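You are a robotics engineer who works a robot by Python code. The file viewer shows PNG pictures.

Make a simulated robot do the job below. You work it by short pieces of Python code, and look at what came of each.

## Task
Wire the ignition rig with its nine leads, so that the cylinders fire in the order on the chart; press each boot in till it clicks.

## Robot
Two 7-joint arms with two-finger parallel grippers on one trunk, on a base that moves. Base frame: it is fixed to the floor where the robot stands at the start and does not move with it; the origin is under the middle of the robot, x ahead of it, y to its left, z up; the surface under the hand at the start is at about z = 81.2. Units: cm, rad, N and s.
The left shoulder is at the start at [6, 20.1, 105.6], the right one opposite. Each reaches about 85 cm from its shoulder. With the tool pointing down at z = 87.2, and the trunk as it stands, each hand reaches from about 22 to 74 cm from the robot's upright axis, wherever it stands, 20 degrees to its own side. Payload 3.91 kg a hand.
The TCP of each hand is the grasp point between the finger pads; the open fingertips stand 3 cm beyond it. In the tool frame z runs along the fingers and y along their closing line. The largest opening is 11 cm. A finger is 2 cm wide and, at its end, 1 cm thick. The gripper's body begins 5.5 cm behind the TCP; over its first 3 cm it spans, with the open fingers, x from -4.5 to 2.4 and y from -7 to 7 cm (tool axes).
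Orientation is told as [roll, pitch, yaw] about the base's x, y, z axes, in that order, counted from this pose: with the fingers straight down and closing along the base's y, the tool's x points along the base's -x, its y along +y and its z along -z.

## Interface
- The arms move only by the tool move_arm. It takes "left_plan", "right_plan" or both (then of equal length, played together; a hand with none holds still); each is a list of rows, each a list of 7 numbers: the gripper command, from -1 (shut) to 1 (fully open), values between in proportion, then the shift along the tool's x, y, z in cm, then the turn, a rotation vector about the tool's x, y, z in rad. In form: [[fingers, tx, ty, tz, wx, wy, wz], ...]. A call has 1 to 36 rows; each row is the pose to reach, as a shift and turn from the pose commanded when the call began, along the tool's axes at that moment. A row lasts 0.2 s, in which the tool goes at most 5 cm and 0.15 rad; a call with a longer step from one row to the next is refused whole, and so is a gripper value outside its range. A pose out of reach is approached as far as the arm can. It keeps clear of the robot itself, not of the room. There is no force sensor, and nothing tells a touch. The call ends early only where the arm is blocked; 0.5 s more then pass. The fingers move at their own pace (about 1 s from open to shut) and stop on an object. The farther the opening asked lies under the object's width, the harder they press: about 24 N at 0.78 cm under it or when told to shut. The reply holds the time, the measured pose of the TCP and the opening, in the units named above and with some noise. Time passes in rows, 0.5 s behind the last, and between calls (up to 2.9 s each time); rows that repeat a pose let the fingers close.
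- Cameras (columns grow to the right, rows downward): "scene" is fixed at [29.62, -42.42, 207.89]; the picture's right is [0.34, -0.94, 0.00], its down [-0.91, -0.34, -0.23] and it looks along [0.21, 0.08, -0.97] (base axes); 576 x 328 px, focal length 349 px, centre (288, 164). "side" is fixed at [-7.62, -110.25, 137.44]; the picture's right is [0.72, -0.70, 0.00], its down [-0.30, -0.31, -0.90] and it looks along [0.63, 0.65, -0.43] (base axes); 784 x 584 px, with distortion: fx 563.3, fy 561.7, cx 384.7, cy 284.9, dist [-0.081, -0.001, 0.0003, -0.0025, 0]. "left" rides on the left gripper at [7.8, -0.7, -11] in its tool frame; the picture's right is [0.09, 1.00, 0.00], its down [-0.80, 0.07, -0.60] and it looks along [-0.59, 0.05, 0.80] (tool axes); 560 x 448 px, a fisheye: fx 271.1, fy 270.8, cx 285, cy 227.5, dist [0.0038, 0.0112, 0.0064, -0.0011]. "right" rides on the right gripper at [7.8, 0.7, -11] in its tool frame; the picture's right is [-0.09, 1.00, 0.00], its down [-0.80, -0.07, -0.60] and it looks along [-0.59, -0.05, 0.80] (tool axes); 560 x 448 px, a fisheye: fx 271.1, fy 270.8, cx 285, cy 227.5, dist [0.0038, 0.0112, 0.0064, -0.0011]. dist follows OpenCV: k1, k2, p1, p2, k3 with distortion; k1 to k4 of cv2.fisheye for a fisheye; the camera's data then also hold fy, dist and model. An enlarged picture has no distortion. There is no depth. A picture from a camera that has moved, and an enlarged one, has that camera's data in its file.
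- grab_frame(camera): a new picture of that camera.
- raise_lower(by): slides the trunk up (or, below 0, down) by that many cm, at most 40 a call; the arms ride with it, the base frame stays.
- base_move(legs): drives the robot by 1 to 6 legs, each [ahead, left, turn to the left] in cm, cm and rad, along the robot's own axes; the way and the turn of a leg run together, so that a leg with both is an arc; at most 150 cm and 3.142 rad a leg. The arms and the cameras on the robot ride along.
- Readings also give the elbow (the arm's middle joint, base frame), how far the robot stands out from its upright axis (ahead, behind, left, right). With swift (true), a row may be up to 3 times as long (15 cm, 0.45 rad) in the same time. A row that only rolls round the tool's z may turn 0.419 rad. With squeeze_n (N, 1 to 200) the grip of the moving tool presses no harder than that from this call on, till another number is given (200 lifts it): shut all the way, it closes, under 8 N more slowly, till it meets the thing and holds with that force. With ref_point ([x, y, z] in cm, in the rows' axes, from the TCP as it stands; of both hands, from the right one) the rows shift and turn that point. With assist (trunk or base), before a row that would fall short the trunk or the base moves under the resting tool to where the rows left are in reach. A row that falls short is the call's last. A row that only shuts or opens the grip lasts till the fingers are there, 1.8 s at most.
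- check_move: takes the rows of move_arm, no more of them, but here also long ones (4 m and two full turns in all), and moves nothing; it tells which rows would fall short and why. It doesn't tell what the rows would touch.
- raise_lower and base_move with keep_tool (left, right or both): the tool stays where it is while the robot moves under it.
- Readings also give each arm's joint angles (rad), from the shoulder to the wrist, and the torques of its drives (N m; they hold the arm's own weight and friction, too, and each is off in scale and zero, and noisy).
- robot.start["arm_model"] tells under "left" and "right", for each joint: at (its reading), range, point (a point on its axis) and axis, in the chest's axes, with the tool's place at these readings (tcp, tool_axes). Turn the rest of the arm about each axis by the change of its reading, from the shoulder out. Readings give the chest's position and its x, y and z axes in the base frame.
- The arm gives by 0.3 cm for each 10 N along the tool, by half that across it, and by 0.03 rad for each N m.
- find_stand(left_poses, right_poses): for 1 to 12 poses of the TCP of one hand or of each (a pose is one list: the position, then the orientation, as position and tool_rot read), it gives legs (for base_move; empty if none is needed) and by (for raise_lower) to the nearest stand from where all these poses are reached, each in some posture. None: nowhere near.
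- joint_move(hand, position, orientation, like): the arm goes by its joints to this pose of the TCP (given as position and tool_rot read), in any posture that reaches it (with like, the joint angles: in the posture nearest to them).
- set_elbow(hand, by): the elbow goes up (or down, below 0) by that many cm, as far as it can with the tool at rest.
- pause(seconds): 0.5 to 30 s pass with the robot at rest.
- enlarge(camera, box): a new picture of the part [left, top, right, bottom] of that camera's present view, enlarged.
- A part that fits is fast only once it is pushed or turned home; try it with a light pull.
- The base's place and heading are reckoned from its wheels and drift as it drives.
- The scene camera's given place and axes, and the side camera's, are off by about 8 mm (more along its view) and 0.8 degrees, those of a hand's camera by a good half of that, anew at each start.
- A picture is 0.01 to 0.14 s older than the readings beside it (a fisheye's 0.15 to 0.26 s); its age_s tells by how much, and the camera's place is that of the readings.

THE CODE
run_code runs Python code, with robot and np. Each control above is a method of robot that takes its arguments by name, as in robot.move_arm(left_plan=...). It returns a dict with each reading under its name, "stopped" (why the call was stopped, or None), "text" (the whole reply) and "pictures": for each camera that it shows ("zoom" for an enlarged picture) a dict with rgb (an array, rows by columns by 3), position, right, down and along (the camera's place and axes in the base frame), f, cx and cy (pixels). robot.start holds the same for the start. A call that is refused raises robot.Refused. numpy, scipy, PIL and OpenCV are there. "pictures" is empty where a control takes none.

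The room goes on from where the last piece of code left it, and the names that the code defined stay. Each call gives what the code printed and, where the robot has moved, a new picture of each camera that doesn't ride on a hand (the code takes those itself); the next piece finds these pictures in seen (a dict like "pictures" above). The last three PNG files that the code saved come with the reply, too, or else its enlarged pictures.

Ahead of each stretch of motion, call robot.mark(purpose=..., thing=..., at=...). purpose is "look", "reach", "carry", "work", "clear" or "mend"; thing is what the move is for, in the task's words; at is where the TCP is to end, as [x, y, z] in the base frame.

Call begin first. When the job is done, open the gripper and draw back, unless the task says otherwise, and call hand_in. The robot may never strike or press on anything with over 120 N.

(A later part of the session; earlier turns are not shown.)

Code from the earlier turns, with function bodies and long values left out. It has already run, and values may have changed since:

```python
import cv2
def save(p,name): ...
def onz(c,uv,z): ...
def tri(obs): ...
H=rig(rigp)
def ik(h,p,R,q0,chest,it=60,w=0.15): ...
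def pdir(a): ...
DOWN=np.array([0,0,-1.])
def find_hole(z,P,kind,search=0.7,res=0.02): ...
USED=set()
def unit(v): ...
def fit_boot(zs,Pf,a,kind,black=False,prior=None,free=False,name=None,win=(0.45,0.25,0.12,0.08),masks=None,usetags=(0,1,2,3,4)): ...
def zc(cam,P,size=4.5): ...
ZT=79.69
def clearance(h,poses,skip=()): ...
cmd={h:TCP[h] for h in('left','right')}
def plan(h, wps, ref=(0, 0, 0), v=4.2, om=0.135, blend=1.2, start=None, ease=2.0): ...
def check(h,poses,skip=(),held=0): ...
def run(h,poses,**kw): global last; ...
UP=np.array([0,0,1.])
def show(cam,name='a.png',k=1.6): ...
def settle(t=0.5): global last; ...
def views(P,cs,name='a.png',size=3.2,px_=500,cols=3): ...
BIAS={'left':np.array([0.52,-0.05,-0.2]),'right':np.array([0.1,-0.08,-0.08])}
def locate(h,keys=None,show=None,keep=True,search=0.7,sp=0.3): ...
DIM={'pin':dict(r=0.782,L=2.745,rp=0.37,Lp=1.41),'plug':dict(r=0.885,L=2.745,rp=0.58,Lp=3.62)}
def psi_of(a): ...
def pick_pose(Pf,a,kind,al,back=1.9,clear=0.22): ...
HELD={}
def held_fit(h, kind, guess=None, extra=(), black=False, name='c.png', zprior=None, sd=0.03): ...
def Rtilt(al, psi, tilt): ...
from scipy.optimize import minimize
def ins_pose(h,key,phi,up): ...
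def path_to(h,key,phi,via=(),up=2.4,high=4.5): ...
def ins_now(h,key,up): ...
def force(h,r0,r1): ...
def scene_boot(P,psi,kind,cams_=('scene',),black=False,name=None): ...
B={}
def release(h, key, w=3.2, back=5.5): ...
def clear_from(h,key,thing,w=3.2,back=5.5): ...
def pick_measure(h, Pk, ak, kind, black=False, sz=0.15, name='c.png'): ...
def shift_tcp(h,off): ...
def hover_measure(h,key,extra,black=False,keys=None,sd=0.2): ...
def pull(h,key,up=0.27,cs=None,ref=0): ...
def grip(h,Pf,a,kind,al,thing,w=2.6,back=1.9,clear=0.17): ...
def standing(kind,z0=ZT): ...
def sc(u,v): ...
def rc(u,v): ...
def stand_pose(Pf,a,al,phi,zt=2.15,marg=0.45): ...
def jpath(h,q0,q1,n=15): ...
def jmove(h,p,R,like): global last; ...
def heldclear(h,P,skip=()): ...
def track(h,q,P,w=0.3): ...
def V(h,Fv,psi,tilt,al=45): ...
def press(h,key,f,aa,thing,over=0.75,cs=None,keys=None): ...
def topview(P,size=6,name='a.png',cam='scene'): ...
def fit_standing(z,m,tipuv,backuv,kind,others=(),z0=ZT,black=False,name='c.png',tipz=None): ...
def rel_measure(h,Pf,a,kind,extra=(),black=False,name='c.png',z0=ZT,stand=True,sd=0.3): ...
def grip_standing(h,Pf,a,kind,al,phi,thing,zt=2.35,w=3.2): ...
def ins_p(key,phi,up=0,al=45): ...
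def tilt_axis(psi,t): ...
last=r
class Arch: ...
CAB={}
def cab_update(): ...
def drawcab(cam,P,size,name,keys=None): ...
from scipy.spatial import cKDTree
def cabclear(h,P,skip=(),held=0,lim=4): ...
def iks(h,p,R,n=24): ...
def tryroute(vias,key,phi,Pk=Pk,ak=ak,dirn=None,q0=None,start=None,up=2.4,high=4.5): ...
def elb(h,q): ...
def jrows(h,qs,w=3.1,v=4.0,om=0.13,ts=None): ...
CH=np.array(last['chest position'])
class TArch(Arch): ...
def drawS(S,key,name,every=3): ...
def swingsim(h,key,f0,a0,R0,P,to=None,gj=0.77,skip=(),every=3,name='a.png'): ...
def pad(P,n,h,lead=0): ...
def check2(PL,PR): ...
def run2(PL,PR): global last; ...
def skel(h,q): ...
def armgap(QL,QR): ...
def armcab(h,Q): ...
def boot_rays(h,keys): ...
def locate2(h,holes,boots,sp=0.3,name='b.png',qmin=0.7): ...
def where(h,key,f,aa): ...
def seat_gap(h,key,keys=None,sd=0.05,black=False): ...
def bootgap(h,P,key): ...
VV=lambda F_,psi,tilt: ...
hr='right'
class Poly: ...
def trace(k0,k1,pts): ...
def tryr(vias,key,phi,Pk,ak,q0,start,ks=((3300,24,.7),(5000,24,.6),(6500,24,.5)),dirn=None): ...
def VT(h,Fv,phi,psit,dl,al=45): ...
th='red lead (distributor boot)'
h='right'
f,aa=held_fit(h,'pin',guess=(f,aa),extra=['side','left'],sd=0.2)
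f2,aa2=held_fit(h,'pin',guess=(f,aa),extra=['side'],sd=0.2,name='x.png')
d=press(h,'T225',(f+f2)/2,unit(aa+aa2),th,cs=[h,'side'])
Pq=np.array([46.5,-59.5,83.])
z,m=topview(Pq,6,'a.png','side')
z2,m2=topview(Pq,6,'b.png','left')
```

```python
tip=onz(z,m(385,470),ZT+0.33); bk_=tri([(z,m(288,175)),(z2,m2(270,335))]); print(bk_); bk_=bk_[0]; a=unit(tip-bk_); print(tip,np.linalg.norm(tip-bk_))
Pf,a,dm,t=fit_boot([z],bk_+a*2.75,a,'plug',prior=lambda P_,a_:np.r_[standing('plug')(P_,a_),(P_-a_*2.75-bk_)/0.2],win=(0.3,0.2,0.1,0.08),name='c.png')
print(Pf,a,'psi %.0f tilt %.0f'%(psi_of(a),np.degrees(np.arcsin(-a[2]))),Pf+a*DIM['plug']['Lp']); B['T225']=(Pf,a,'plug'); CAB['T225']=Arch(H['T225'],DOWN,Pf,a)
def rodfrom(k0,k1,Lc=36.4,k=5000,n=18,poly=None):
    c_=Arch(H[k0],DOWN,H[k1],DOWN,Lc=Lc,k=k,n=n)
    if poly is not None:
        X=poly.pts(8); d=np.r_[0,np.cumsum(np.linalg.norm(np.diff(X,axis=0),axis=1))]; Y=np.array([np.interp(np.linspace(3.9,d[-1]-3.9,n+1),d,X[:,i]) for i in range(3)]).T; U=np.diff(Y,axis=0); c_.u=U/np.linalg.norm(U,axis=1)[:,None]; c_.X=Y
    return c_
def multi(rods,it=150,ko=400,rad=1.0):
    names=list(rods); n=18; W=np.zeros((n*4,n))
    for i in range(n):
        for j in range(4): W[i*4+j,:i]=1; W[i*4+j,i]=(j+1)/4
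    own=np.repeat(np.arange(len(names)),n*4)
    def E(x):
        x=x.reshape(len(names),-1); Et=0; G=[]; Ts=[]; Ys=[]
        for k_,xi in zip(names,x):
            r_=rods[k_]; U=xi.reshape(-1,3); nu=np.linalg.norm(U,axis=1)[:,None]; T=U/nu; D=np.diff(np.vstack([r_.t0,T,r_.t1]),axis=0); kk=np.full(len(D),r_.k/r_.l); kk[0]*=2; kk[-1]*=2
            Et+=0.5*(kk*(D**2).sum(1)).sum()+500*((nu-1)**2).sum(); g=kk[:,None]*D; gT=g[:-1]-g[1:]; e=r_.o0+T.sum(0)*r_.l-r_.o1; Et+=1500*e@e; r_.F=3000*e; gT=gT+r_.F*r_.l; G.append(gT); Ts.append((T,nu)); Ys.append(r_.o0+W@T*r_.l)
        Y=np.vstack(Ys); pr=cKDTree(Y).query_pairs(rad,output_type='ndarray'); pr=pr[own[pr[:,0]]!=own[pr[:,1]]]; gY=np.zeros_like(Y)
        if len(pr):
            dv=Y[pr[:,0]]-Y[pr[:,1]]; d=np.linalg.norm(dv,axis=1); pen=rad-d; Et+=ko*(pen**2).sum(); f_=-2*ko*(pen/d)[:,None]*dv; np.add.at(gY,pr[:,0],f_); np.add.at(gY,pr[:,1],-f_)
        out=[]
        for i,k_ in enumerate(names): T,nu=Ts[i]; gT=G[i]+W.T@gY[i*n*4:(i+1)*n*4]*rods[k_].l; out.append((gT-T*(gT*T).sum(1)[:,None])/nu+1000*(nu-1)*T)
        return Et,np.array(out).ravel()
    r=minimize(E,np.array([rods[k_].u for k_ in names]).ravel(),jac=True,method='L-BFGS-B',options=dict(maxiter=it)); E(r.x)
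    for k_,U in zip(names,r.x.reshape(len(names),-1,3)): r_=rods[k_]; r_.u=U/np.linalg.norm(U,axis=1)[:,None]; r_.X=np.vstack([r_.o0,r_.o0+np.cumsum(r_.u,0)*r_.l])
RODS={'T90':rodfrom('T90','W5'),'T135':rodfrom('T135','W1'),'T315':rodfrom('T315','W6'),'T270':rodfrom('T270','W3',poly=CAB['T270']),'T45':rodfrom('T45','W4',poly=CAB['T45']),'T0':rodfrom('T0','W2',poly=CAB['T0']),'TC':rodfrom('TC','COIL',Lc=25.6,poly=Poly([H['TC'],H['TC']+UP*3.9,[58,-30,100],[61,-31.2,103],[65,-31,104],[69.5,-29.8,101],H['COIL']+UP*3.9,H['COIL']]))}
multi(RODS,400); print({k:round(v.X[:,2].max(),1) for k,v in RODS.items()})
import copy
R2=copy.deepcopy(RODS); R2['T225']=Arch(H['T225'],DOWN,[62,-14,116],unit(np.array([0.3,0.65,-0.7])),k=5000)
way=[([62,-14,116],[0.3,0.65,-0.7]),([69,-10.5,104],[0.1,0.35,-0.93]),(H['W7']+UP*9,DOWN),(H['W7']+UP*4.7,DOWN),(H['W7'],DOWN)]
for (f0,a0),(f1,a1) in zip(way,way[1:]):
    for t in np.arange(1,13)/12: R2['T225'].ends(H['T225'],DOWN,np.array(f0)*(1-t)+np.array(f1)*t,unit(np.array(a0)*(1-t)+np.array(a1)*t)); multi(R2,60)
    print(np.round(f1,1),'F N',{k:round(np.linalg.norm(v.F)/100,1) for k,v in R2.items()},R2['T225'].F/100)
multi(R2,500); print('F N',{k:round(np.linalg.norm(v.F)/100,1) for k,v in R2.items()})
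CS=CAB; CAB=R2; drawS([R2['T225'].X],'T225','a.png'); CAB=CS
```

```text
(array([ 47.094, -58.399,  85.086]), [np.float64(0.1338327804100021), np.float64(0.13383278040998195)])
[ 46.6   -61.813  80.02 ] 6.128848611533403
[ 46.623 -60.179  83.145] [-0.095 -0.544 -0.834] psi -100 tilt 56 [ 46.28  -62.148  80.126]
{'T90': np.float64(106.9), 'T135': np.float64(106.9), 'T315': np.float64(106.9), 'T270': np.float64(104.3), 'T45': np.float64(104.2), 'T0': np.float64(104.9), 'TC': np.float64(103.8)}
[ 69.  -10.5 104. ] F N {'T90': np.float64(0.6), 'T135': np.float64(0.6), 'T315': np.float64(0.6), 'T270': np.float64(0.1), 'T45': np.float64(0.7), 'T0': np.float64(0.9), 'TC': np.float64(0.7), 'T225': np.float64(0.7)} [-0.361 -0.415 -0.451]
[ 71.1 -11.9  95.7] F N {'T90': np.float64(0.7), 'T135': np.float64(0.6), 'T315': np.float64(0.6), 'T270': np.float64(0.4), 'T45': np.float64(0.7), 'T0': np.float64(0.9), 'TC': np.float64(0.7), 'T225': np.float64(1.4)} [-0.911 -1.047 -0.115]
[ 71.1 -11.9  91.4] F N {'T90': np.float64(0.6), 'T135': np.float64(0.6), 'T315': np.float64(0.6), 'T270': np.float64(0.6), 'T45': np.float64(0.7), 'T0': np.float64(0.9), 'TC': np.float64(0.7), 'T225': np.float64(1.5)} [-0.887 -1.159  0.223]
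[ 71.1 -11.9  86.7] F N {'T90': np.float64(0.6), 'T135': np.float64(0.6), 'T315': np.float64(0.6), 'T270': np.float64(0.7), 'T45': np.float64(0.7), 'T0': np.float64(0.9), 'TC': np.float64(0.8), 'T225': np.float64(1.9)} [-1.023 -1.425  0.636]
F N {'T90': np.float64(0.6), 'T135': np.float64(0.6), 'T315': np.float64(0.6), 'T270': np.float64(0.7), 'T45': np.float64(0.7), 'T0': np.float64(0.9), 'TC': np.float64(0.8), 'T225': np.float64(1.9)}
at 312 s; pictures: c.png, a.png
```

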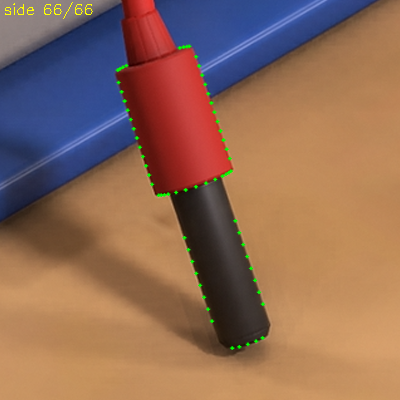

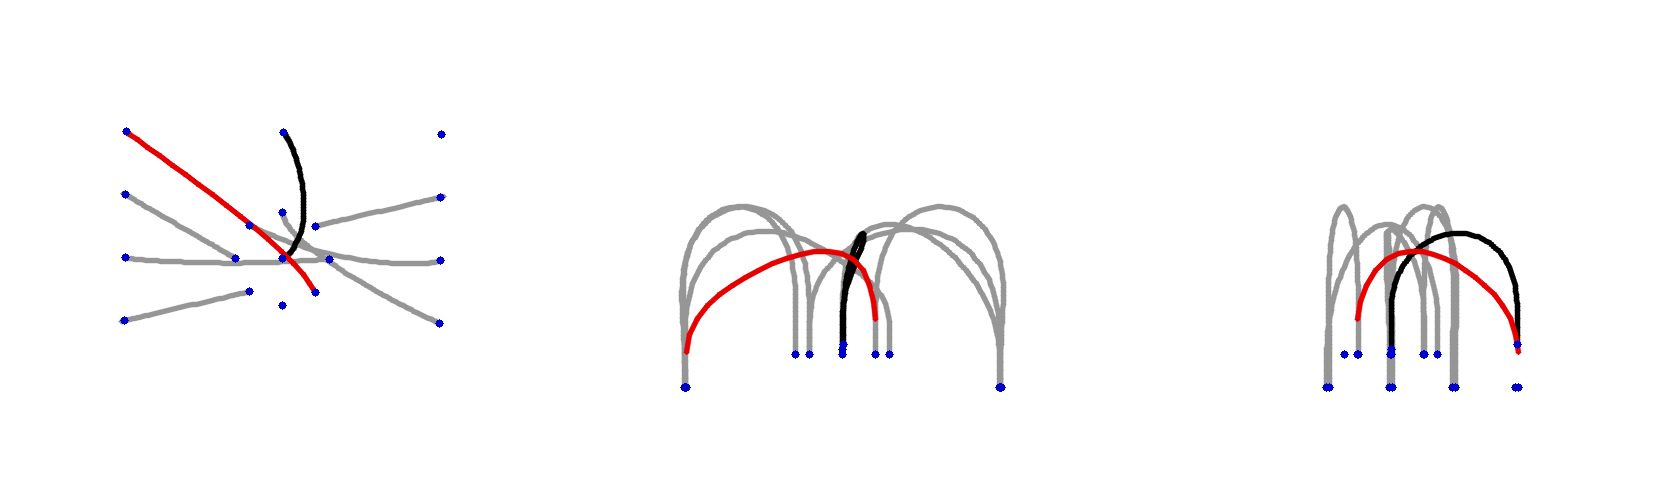

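```python
rel,bk=release('right','T225',3.2,5.5)
PR=rel+plan('right',[bk,(np.array([42,-46,107.]),Rtilt(45,172,62),3.2),(np.array([46,-72,105.]),Rtilt(45,140,42),3.1),(np.array([60,-97,99.]),Rtilt(45,85,32),3.0)],start=rel[-1],blend=0.9)
hl='left'; al=45; phi=-100; p,R,f=stand_pose(Pf,a,al,phi,zt=2.35); pa=p-R[:,2]*3
PL=plan(hl,[(np.array([53,-36,117.]),Rtilt(45,205,52),3.0),(np.array([47.5,-59,106.]),Rtilt(45,248,56),3.0),(pa-R[:,2]*3.5+[0,-0.5,0],R,2.9),(pa,R,2.9,0.6)],blend=1.0)
lead=11; n=max(len(PR),len(PL)+lead); PRr=pad(PR,n,'right'); PLl=pad(PL,n,'left',lead); print(len(PR),len(PL))
QR=track('right',np.array(last['right_joint angles']),PRr); QL=track('left',np.array(last['left_joint angles']),PLl); print(armgap(QL,QR)); print(np.round(QR[::4],2))
print(clearance('right',PR,('T225',)),cabclear('right',PR[3:])); print(clearance('left',PL+[(p,R,2.9)]),cabclear('left',PL)); check2(PLl,PRr)
Pk,ak,_=B['R4f']; pp,Rp=pick_pose(Pk,ak,'pin',45); Pn=plan('right',[(pp+UP*8+[-6,-2,0],Rtilt(45,15,8),3),(pp+UP*2.4,Rp,3)],start=PR[-1]); Qn=track('right',QR[-1],Pn); print(np.round(Qn[::3],2))
HELD[hl]=(f,pdir(al),'plug'); VV=lambda F_,psi,tilt:V(hl,F_,psi,tilt,al)
vias=[(p+[0,-0.5,5],R,0),VV([43,-55,101],-118,52),VV([39.5,-39,114],-165,38),VV([48,-22,118.5],-220,35),VV([63,-12,114],-262,48),VV([70.5,-9.5,102],-264,76)]
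pi_,Ri=ins_pose(hl,'W7',95,4.7); P=plan(hl,vias+[(pi_+UP*4,Ri,0),(pi_,Ri,0,0.5)],ref=f,start=(p,R,0)); print(len(P),clearance(hl,[(a_,b_,1.65) for a_,b_,_ in P]+[(pi_-UP*5,Ri,1.65)],('W7',)),heldclear(hl,P),cabclear(hl,P,skip=('T225',),held=1.65))
Q2=track(hl,QL[-1],[(p,R,0)]+P); print(np.round(Q2[::4],2)); c=swingsim(hl,'T225',Pf,a,R,P[:-4])
sl=PLl[3::4]+[PLl[-1],(p,R,3)]+P[1::2]+[P[-1]]; sr=PRr[3::4]+[PRr[-1]]*(len(sl)-len(PRr[3::4])); check2(sl,sr)
```

```text
23 19
max err 0.00 margin [1.456 1.248 2.16  0.399 1.066 0.4   0.637] end [ 0.607  0.809 -0.337  0.651  0.172  1.605  0.838]
max err 0.00 margin [1.076 0.801 2.279 1.011 2.455 0.488 0.541] end [-1.176  1.259 -0.286  1.16  -0.036  1.197  2.433]
[24.0, 24.0, 23.0, 22.0, 25.0, 28.0, 31.0, 35.0, 39.0, 40.0, 40.0, 40.0, 40.0, 40.0, 40.0, 40.0, 40.0, 40.0, 37.0, 33.0, 30.0, 26.0, 23.0, 20.0, 17.0, 16.0, 16.0, 16.0, 17.0, 17.0]
[[-0.74  0.78  0.23  2.18 -1.8   0.96  2.36]
 [-0.75  0.48  0.34  2.25 -1.38  0.94  2.07]
 [-0.39 -0.01  0.35  2.18 -0.52  1.1   1.15]
 [-0.07 -0.09 -0.02  2.06 -0.39  1.16  0.73]
 [ 0.19  0.19 -0.29  1.66 -0.21  1.23  0.56]
 [ 0.47  0.62 -0.38  1.01  0.11  1.45  0.7 ]
 [ 0.6   0.81 -0.36  0.65  0.19  1.61  0.83]
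 [ 0.61  0.81 -0.34  0.65  0.18  1.61  0.84]]
{('finger', 'T225'): (0.76, 0), ('finger', 'T180'): (0.75, 1)} {('T0', 'finger'): (3.9, 2), ('T225', 'finger'): (3.0, 0)}
{} {('T225', 'finger'): (1.4, 18)}
30 every row is in reach
max err 0.00 margin [1.643 0.881 2.199 0.597 2.126 0.41  0.815] end [ 0.344  1.179 -0.367  0.736  0.737  0.448  2.187]
[[ 0.61  0.82 -0.33  0.65  0.19  1.6   0.88]
 [ 0.59  0.88 -0.28  0.64  0.33  1.45  1.25]
 [ 0.54  0.93 -0.26  0.7   0.45  1.19  1.59]
 [ 0.45  1.   -0.29  0.75  0.57  0.88  1.92]
 [ 0.36  1.15 -0.34  0.75  0.71  0.48  2.16]]
34 {('finger', 'bank'): (0.69, 34), ('finger', 'W7'): (0.15, 34)} {'W7': (0.8, 33)} {('T90', 'finger'): (3.9, 33), ('T90', 'body'): (1.8, 33)}
max err 0.00 margin [0.963 0.76  2.186 0.968 2.405 0.159 0.585] end [ 0.361  0.866  0.004  1.06   0.435  1.337 -1.981]
[[-1.18  1.3  -0.31  1.19 -0.01  1.12  2.42]
 [-1.27  1.03 -0.38  1.31  0.01  1.24  2.22]
 [-1.23  0.62 -0.33  1.53 -0.06  1.33  1.77]
 [-1.07  0.31 -0.23  1.59 -0.06  1.56  1.16]
 [-0.88  0.25 -0.24  1.49 -0.16  1.76  0.43]
 [-0.72  0.25 -0.29  1.36 -0.29  1.83 -0.34]
 [-0.44  0.37 -0.33  1.19 -0.22  1.66 -1.15]
 [ 0.    0.58 -0.24  1.05  0.17  1.49 -1.68]
 [ 0.33  0.83 -0.03  1.05  0.46  1.38 -1.96]]
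twist,force N,span,hand,others [(0.0, 0.1, 27.0, 2.5, 1.3), (1.0, 0.3, 24.0, 2.7, 2.5), (-3.0, 0.3, 23.0, 3.0, 2.8), (-18.0, 0.3, 23.0, 3.3, 2.1), (-43.0, 0.3, 25.0, 3.6, 1.8), (-68.0, 0.3, 25.0, 3.7, 1.2), (-107.0, 0.3, 27.0, 3.8, 1.2), (-150.0, 0.3, 28.0, 3.9, 1.1), (-186.0, 0.5, 30.0, 3.9, 1.5), (-220.0, 0.9, 30.0, 3.9, 1.1), (-236.0, 1.9, 29.0, 3.9, 0.8)]
27 every row is in reach
at 312 s; pictures: scene, side, a.png
```

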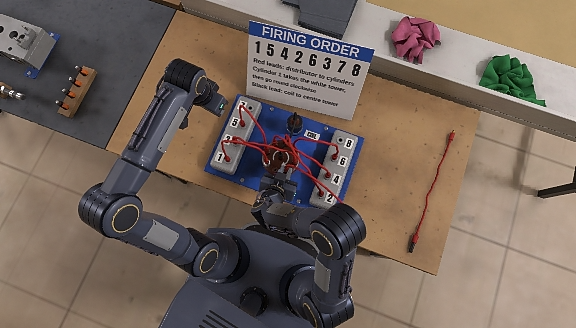

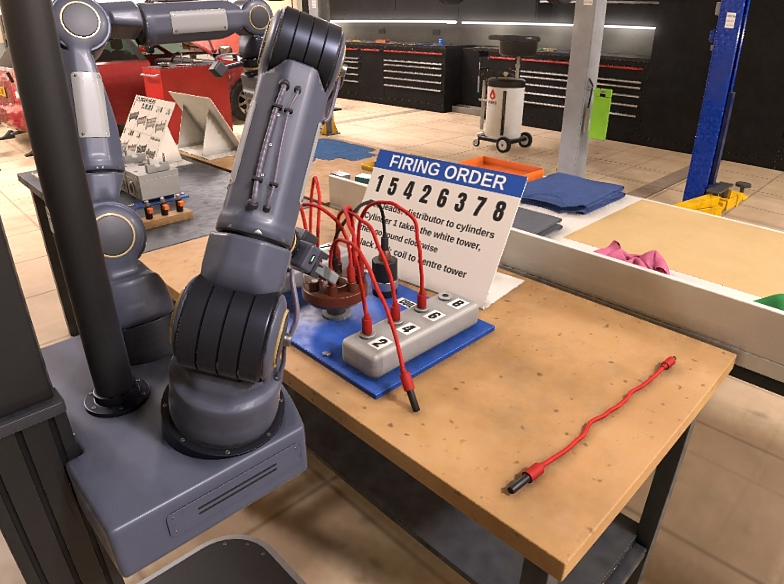

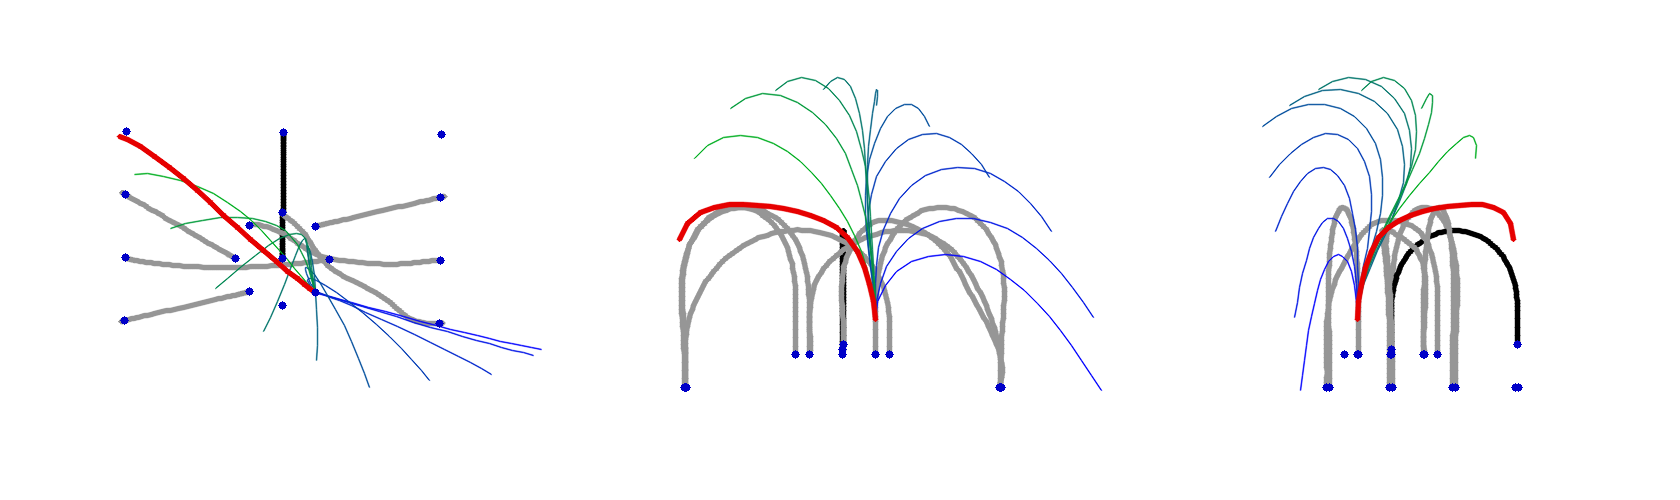

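```python
robot.mark(purpose='clear',thing=th,at=list(map(float,PR[-1][0]))); run('right',PRr[:4]); USED.add('T225'); LM=None
th='red lead (plug boot)'; h='left'
robot.mark(purpose='reach',thing=th,at=list(map(float,pa))); run2(PLl[4:],PRr[4:]); settle(); BIAS[h]=np.array([0.25,-0.38,-0.18])
P1,a1=rel_measure(h,Pf,a,'plug'); show('left','a.png',1.5)
```

```text
t 313.4 stopped None pos [ 46.96 -33.42  97.79] err [-0.207  0.071  0.064] [ 0.008 -0.002  0.007] w 3.15 q [-0.805, 0.635, 0.304, 2.239, -1.602, 0.991, 2.278]
t 319.9 left None pos [ 46.21 -59.83  90.04] err [-0.376  0.519  0.304] [ 0.003  0.003 -0.002] w 2.89 q [-1.016, 1.206, 0.016, 1.216, -0.344, 1.206, 2.616]
t 319.9 right None pos [ 59.76 -96.6   98.89] err [-0.24  0.4  -0.11] [ 0.008 -0.004 -0.002] w 3.07 q [0.576, 0.777, -0.382, 0.723, 0.204, 1.569, 0.824]
left holes W8 | rms 0.0 corr [ 0.211 -0.276 -0.062  0.    -0.     0.001] vs cmd [-0.151  0.148  0.138] [-0.002  0.004 -0.001]
seen [ 46.826 -60.216  83.042] [-0.108 -0.552 -0.827] d [ 0.203 -0.037 -0.103] [-0.013 -0.008  0.007] in tool [ 1.293 -0.402  6.708] [0.714 0.008 0.7  ] tip [ 46.436 -62.213  80.047]
at 320 s; pictures: scene, side, c.png, a.png
```

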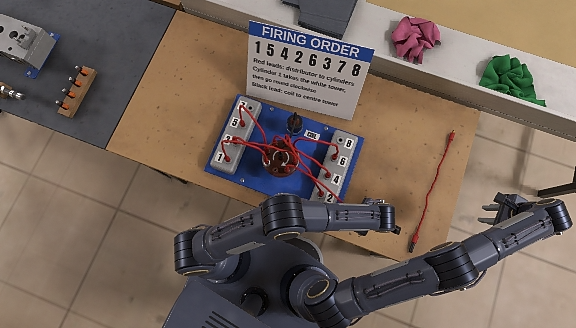

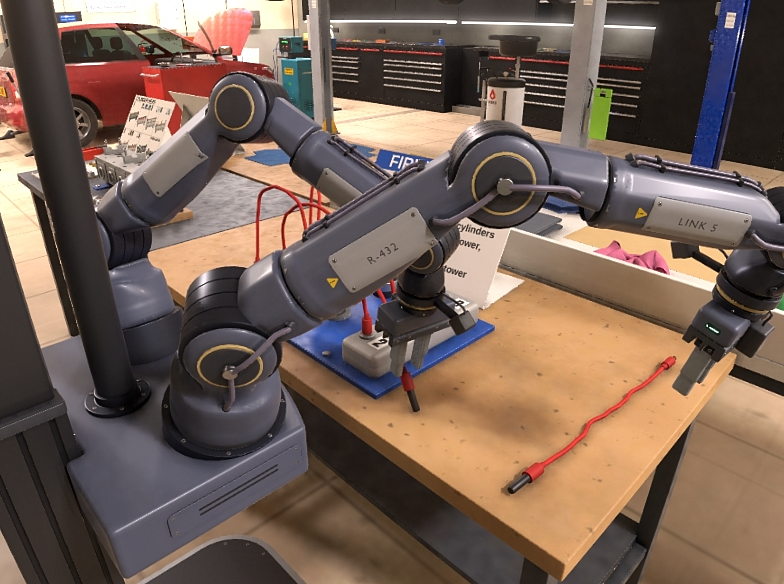

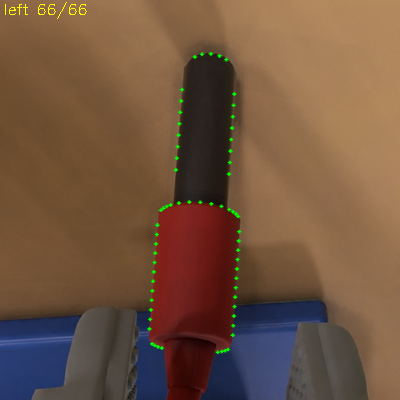

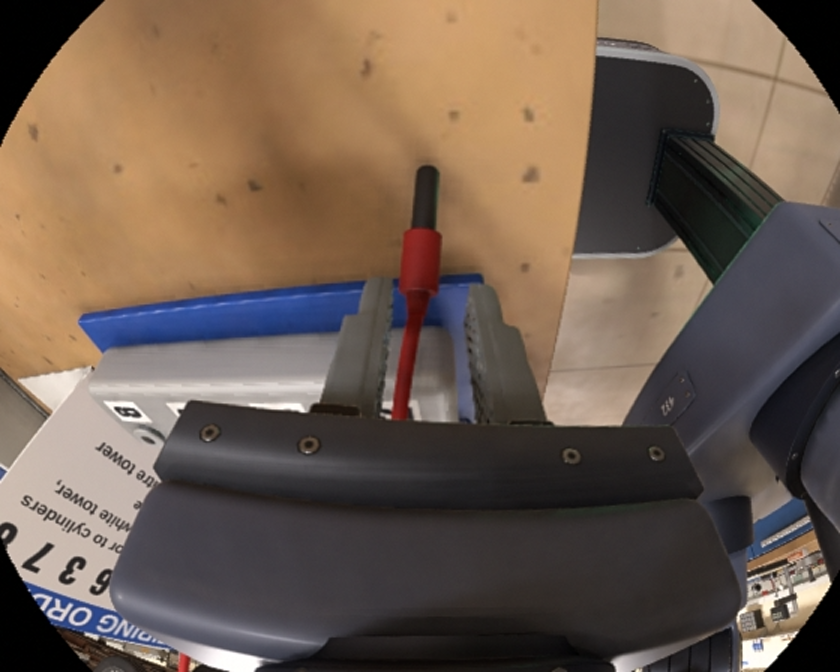

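```python
p,R,f=grip_standing(h,P1,a1,'plug',al,phi,th,w=2.8,zt=2.1); print(last[h+'_width']); settle(); locate(h,keys=[]); f1,aa1=held_fit(h,'plug',sd=0.1)
HELD[h]=(f1,aa1,'plug')
vias=[(p+[0,-0.5,5],R,0),VV([43,-55,101],-118,52),VV([39.5,-39,114],-165,38),VV([47.5,-24,118.5],-220,35),VT(h,[61,-17,115.5],100,75,45),VT(h,[69.5,-12.5,104.5],96,55,20)]
pi_,Ri=ins_pose(h,'W7',95,4.8); P=plan(h,vias+[(pi_+UP*4,Ri,0),(pi_,Ri,0,0.5)],ref=f); r=check(h,P,held=1.65); print(heldclear(h,P),cabclear(h,P,skip=('T225',),held=1.65))
Q2=track(h,np.array(last['left_joint angles']),P); c=swingsim(h,'T225',Pf,a,R,P[:-4],name='a.png')
```

```text
{}
t 322.0 stopped None pos [ 46.72 -59.21  86.83] err [-0.25   0.408  0.242] [ 0.011 -0.     0.001] w 1.69 q [-0.993, 1.255, 0.005, 1.23, -0.346, 1.141, 2.608]
1.69
left holes  | rms 0.0 corr [ 0.25 -0.38 -0.18  0.    0.    0.  ] vs cmd [-0.013  0.014 -0.112] [0.007 0.002 0.002]
held face [ 1.264 -0.     3.44 ] axis [ 0.708 -0.007  0.706] alpha 45.1 d [-0.004 -0.     0.072]
rows 36 clear {}
every row is in reach
{'W7': (0.9, 35)} {('T90', 'boot'): (3.5, 27), ('T90', 'finger'): (3.2, 28), ('T90', 'body'): (1.7, 35)}
max err 0.00 margin [1.142 0.803 2.462 1.021 2.431 0.148 0.432] end [ 0.391  0.862  0.069  1.068  0.391  1.32  -1.961]
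twist,force N,span,hand,others [(1.0, 0.1, 27.0, 2.3, 1.2), (1.0, 0.3, 24.0, 2.5, 2.5), (-3.0, 0.3, 23.0, 2.9, 2.9), (-17.0, 0.3, 23.0, 3.2, 2.1), (-42.0, 0.3, 25.0, 3.5, 1.9), (-62.0, 0.3, 25.0, 3.6, 1.2), (-94.0, 0.3, 27.0, 3.7, 1.1), (-131.0, 0.4, 27.0, 3.7, 1.1), (-183.0, 0.3, 28.0, 3.7, 1.1), (-213.0, 0.3, 28.0, 3.7, 1.3), (-239.0, 0.4, 28.0, 3.6, 1.1), (-242.0, 0.7, 28.0, 3.6, 1.0)]
at 323 s; pictures: scene, side, c.png, a.png
```

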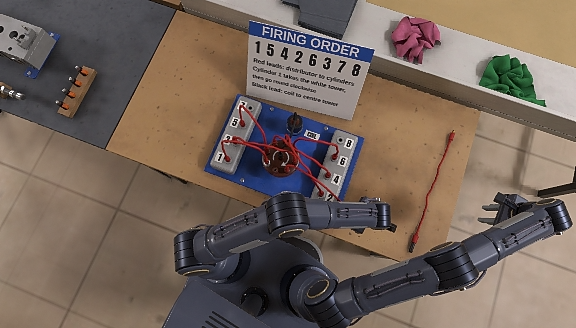

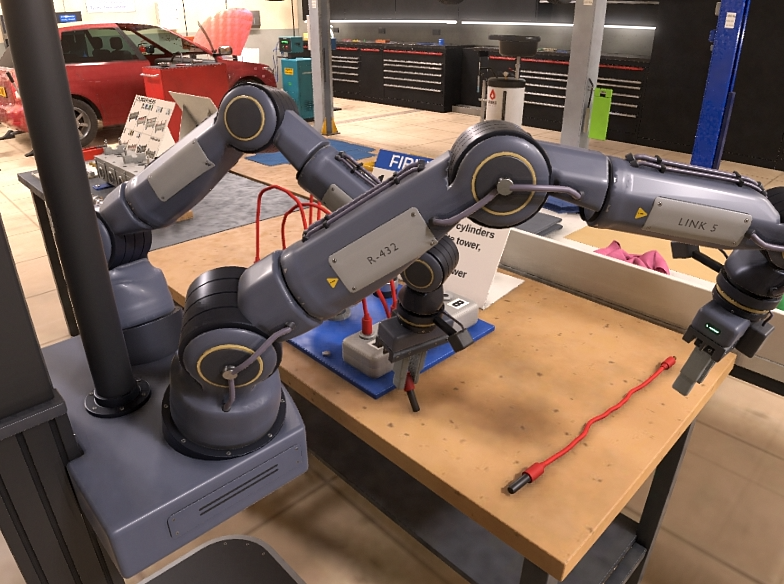

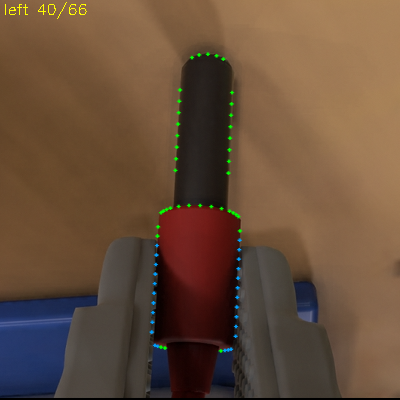

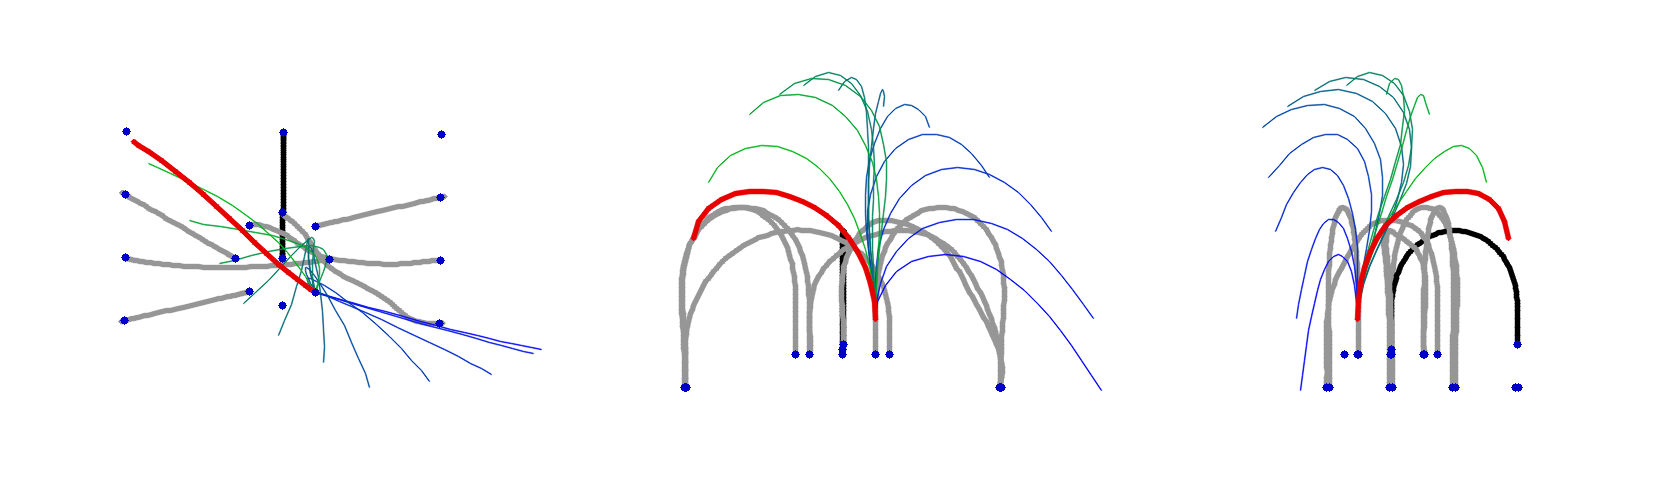

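```python
db=np.array([0,0.35,0.15]); pi_=pi_-db
P=plan(h,vias+[(pi_+UP*4,Ri,0,0.7),(pi_,Ri,0,0.5)],ref=f); r=check(h,P,held=1.65); assert 'every row' in r['text']
robot.mark(purpose='carry',thing=th,at=list(map(float,P[-1][0]))); run(h,P); settle(); HOV=last
BIAS[h]=np.array([0.55,-0.05,-0.15]); cmd[h]=(cmd[h][0]+db,cmd[h][1])
v=locate2(h,['W7','W8'],['W3','W5','W1'],name='x.png'); f,aa=held_fit(h,'plug',extra=['scene'],sd=0.2); where(h,'W7',f,aa)
views(H['W7']+UP*3,[h,'scene'],size=4.5,name='a.png'); drawcab('scene',np.array([60,-27,95.]),18,'b.png',keys=['TC'])
```

```text
rows 37 clear {}
every row is in reach
t 326.8 stopped None pos [ 47.81 -26.24 121.58] err [-0.574  0.014  0.276] [ 0.007  0.001 -0.   ] w 1.69 q [-0.358, 0.246, 0.312, 1.407, -0.356, 1.888, 0.03]
t 330.7 stopped None pos [ 70.78 -10.37  95.25] err [-0.213  0.351  0.539] [ 0.012 -0.003  0.   ] w 1.69 q [0.538, 0.86, 0.363, 1.094, 0.159, 1.276, -1.841]
left W3 W5 W1 | rms 0.8 corr [ 0.568 -0.008 -0.121  0.    -0.001  0.002] vs cmd [ 0.27  -0.04   0.215]
held face [1.179 0.001 3.626] axis [ 0.724 -0.006  0.689] alpha 46.4 d [-0.085  0.001  0.186]
face [ 0.303 -0.181  4.92 ] [ 0.004  0.038 -0.999] tip [ 0.316 -0.045  1.303]
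at 331 s; pictures: scene, side, c.png, a.png, b.png
```

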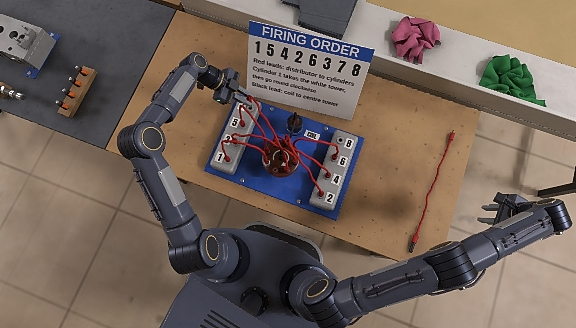

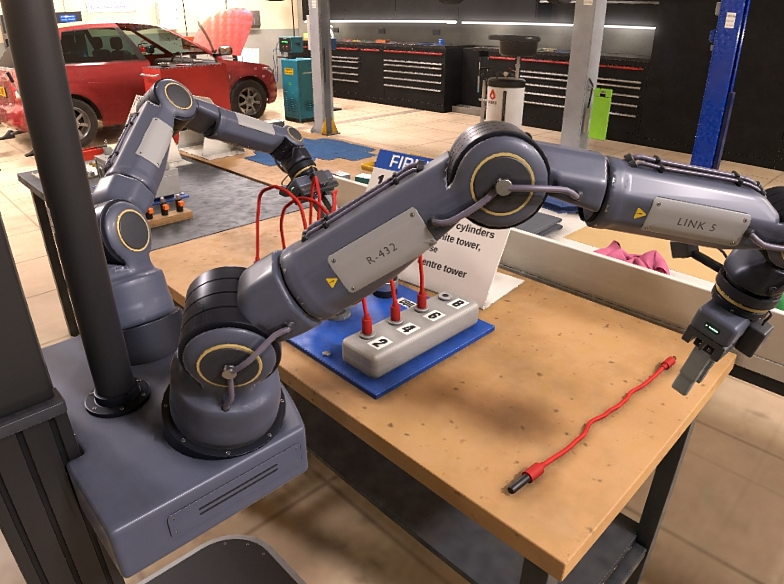

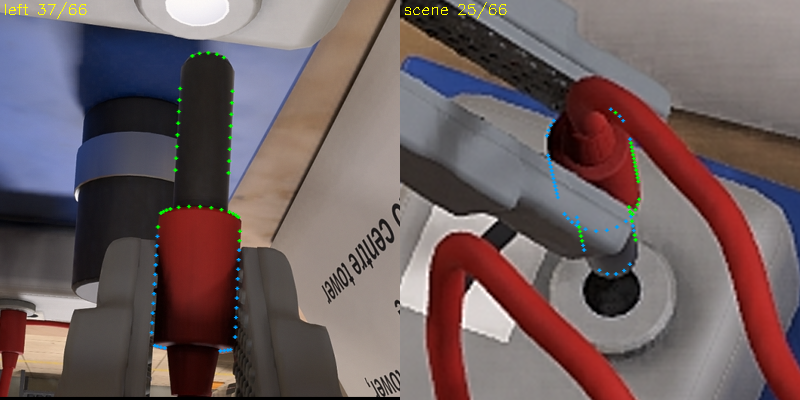

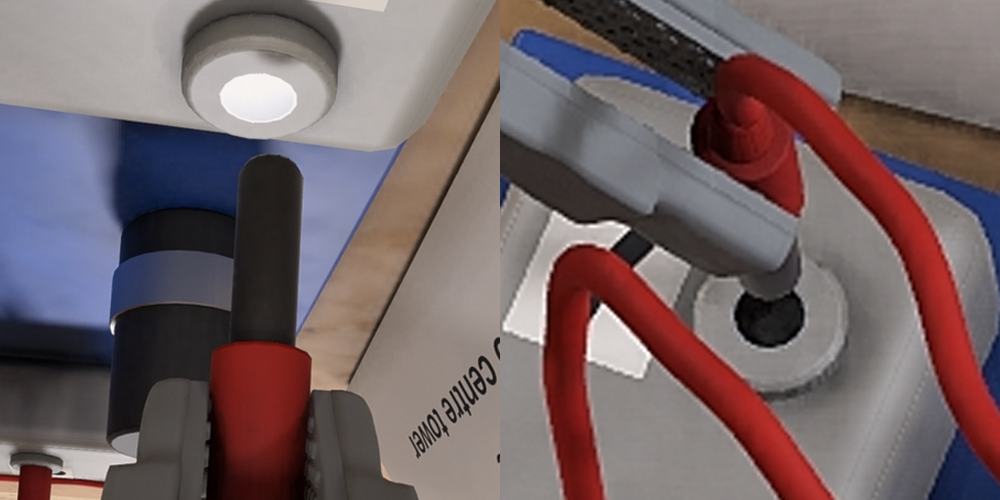

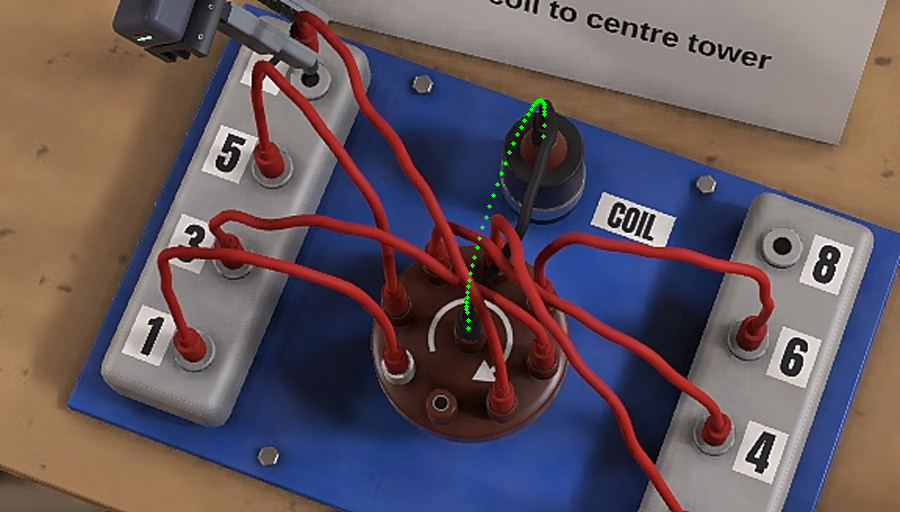

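```python
zz=zc(h,H['W7'],2.2); Qh,q_,rad_,t=find_hole(zz,H['W7'],'W',0.7); print(Qh-H['W7'],q_,rad_); save(cv2.resize(t,(400,400)),'a.png')
zs=zc('scene',H['W7'],3); Qs,q_,rad_,t=find_hole(zs,H['W7'],'W',0.7); print(Qs-H['W7'],q_,rad_)
f2,aa2=held_fit(h,'plug',guess=(f,aa),extra=['scene'],sd=0.2,name='c.png'); where(h,'W7',f2,aa2)
```

```text
[0.018 0.001 0.   ] 1.0 0.7184574291142155
[-0.002 -0.005  0.   ] 0.8125 0.6420266323539419
held face [1.182 0.001 3.625] axis [ 0.728 -0.009  0.686] alpha 46.7 d [ 0.003  0.    -0.001]
face [ 0.302 -0.178  4.919] [ 0.     0.043 -0.999] tip [ 0.303 -0.025  1.302]
at 331 s; pictures: a.png, c.png
```

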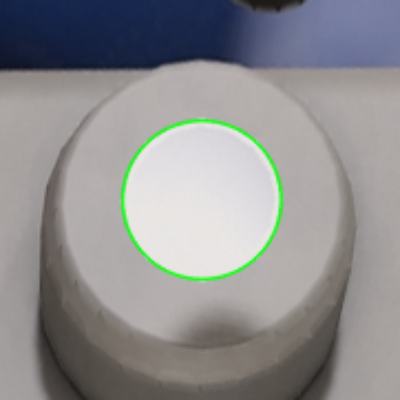

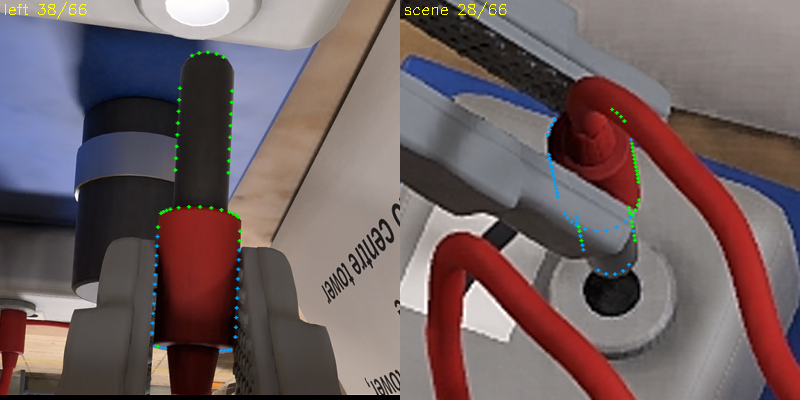

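```python
LM=([],['W3','W5','W1'])
d=press(h,'W7',f2,aa2,th,cs=[h,'scene'])
if d[2]<0.15: pull(h,'W7',cs=[h,'scene'])
```

```text
t 333.7 stopped None pos [70.41 -9.99 90.35] err [-0.552  0.098  1.017] [-0.013  0.    -0.006] w 1.69 q [0.59, 0.963, 0.374, 1.08, 0.173, 1.241, -1.925]
left W3 W5 W1 | rms 0.8 corr [ 0.495 -0.045 -0.194  0.     0.003 -0.003] vs cmd [0.029 0.007 0.69 ]
  face rel. seat [ 0.005 -0.026 -0.043] force [-2.446 -0.744 14.043]
t 334.3 stopped None pos [ 70.41 -10.02  90.36] err [-0.552  0.068  0.007] [-0.008  0.002 -0.002] w 1.69 q [0.59, 0.955, 0.374, 1.093, 0.171, 1.234, -1.92]
left W3 W5 W1 | rms 0.9 corr [ 0.598 -0.022 -0.011 -0.    -0.002 -0.005] vs cmd [ 0.022 -0.014 -0.324]
  face rel. seat [ 0.004 -0.027 -0.048] force [ 1.078  0.368 -0.163]
at 334 s; pictures: scene, side, a.png, b.png
```

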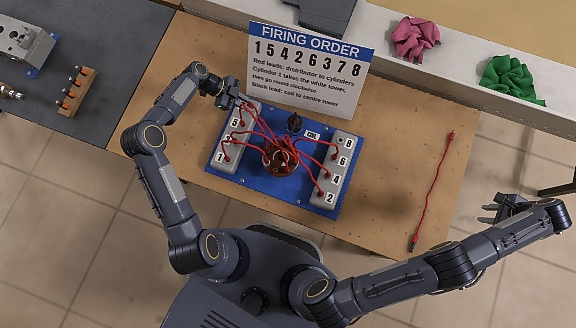

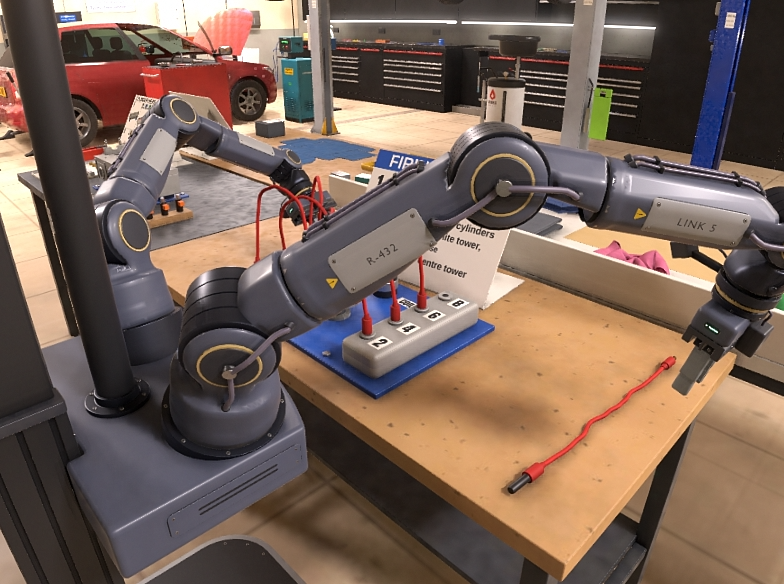

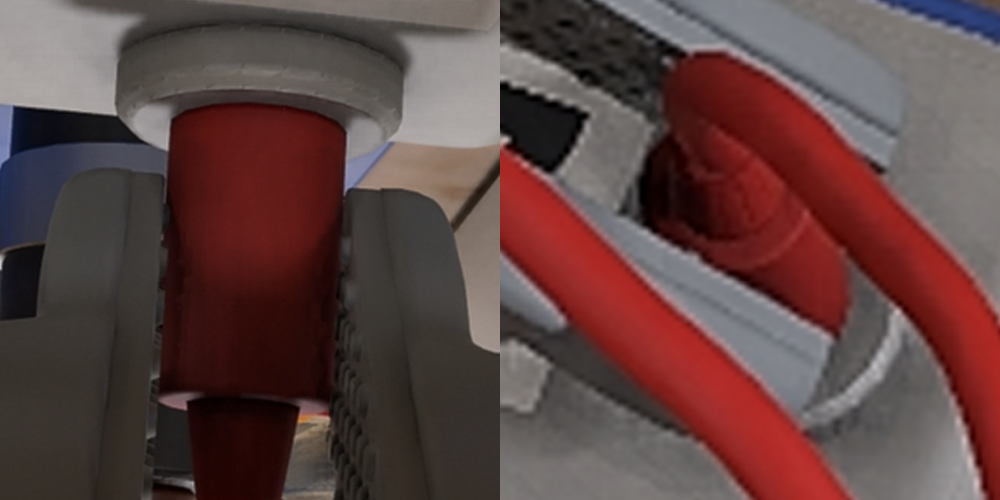

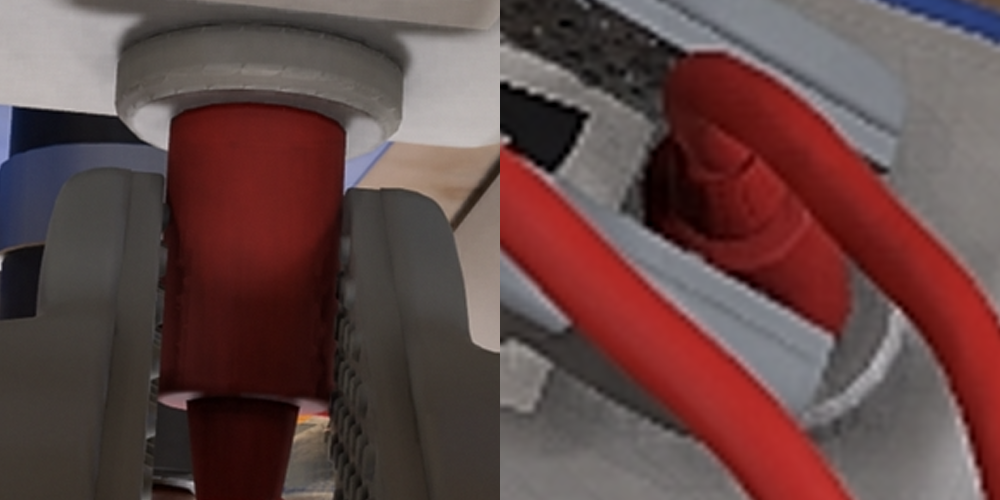

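```python
Pk,ak,t=scene_boot(B['R4f'][0],psi_of(B['R4f'][1]),'pin',cams_=('scene','side'),name='c.png'); print(Pk-B['R4f'][0],psi_of(ak))
Pn,an,t=scene_boot(B['R4n'][0],psi_of(B['R4n'][1]),'plug',cams_=('scene','side')); print(Pn-B['R4n'][0])
z=drawcab('scene',np.array([60,-28,97.]),15,'b.png',keys=['T135'])
CAB['T225']=R2['T225']
pp,Rp=pick_pose(Pk,ak,'pin',45); HELD[hr]=(Rp.T@(Pk-pp),Rp.T@ak,'pin')
rel,bk=release('left','W7',3.2,6.5)
PL=rel+plan('left',[bk,(np.array([61,2,104.]),Rtilt(45,104,88),3.2),(np.array([46,1,109.]),Rtilt(45,112,88),3.2)],start=rel[-1],blend=0.9)
PR=plan('right',[(pp+UP*8+[-5,-2,0],Rtilt(45,15,8),3),(pp+UP*4.5,Rp,3),(pp+UP*2.4,Rp,3,0.6)],blend=0.9)
lead=4; n=max(len(PL),len(PR)+lead); PLl=pad(PL,n,'left'); PRr=pad(PR,n,'right',lead); print(len(PL),len(PR))
QR=track('right',np.array(last['right_joint angles']),PRr); QL=track('left',np.array(last['left_joint angles']),PLl)
print(clearance('left',PL,('W7',)),cabclear('left',PL[3:]),clearance('right',PR)); r=check2(PLl,PRr)
qk,e=ik(hr,pp,Rp,QR[-1],CH,w=0.02); st=(pp,Rp,0)
vias=[(pp+UP*3+[-1,0,0],Rp,0),VT(hr,[80,-68,101],35,30,72),VT(hr,[62,-50,113],85,62,58),VT(hr,[48,-36,108],140,75,38),VT(hr,[49.5,-30,98.5],176,72,14)]
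P,Q=tryr(vias,'T180',186,Pk,ak,qk,st,dirn=unit(Pn-Pk)); print(np.round(Q[::4],2))
```

```text
[-0.002 -0.003 -0.007] -3.7216775366879795
[-0.001 -0.001  0.002]
13 15
max err 0.00 margin [1.65  0.879 2.186 0.581 2.108 0.4   0.803] end [ 0.34   1.18  -0.379  0.736  0.754  0.45   2.18 ]
max err 0.00 margin [1.041 1.083 2.083 0.956 2.446 0.534 0.925] end [ 1.169  0.056  0.384  1.694  0.417  1.473 -2.077]
{('finger', 'bank'): (1.13, 1), ('finger', 'W7'): (0.6, 0)} {('T225', 'finger'): (2.8, 0)} {}
19 every row is in reach
rows 34 {} {'T180': (0.92, 32)} {('T135', 'finger'): (1.9, 33), ('T225', 'finger'): (1.8, 32)}
max err 0.00 margin [0.618 0.864 1.692 0.471 1.465 0.96  0.587] end [-1.388  0.786 -0.453  2.103 -1.397  0.471  2.168]
  wrist 30
   3300 [[44, -83, 80], [45, -82, 82], [49, -78, 83], [52, -68, 83], [50, -63, 83], [48, -59, 83], [48, -59, 83], [48, -58, 83]] land (array([ 48.29 , -58.27 ,  82.524]), -97, 50)
   5000 [[43, -83, 81], [45, -82, 82], [50, -78, 83], [50, -68, 85], [45, -61, 84], [43, -57, 83], [43, -56, 83], [44, -55, 83]] land (array([ 43.49 , -55.403,  82.91 ]), -108, 61)
   6500 [[43, -83, 81], [46, -82, 82], [51, -78, 83], [49, -70, 87], [44, -65, 87], [43, -60, 86], [42, -55, 83], [44, -55, 83]] land (array([ 43.902, -56.383,  82.92 ]), -106, 58)
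[[ 0.35  1.2  -0.37  0.75  0.8   0.43  2.13]
 [ 0.1   0.9  -0.52  1.06  0.68  0.63  2.06]
 [-0.2   0.73 -0.67  1.12  0.48  0.96  2.06]
 [-0.64  0.47 -0.8   1.44  0.2   0.95  1.98]
 [-1.13  0.29 -0.87  1.61 -0.15  1.05  2.07]
 [-1.51  0.19 -0.8   1.94 -0.61  0.91  2.28]
 [-1.61  0.29 -0.59  2.12 -0.92  0.83  2.4 ]
 [-1.55  0.56 -0.52  2.18 -1.26  0.59  2.37]
 [-1.39  0.77 -0.45  2.1  -1.37  0.48  2.13]]
at 334 s; pictures: scene, side, c.png, b.png
```

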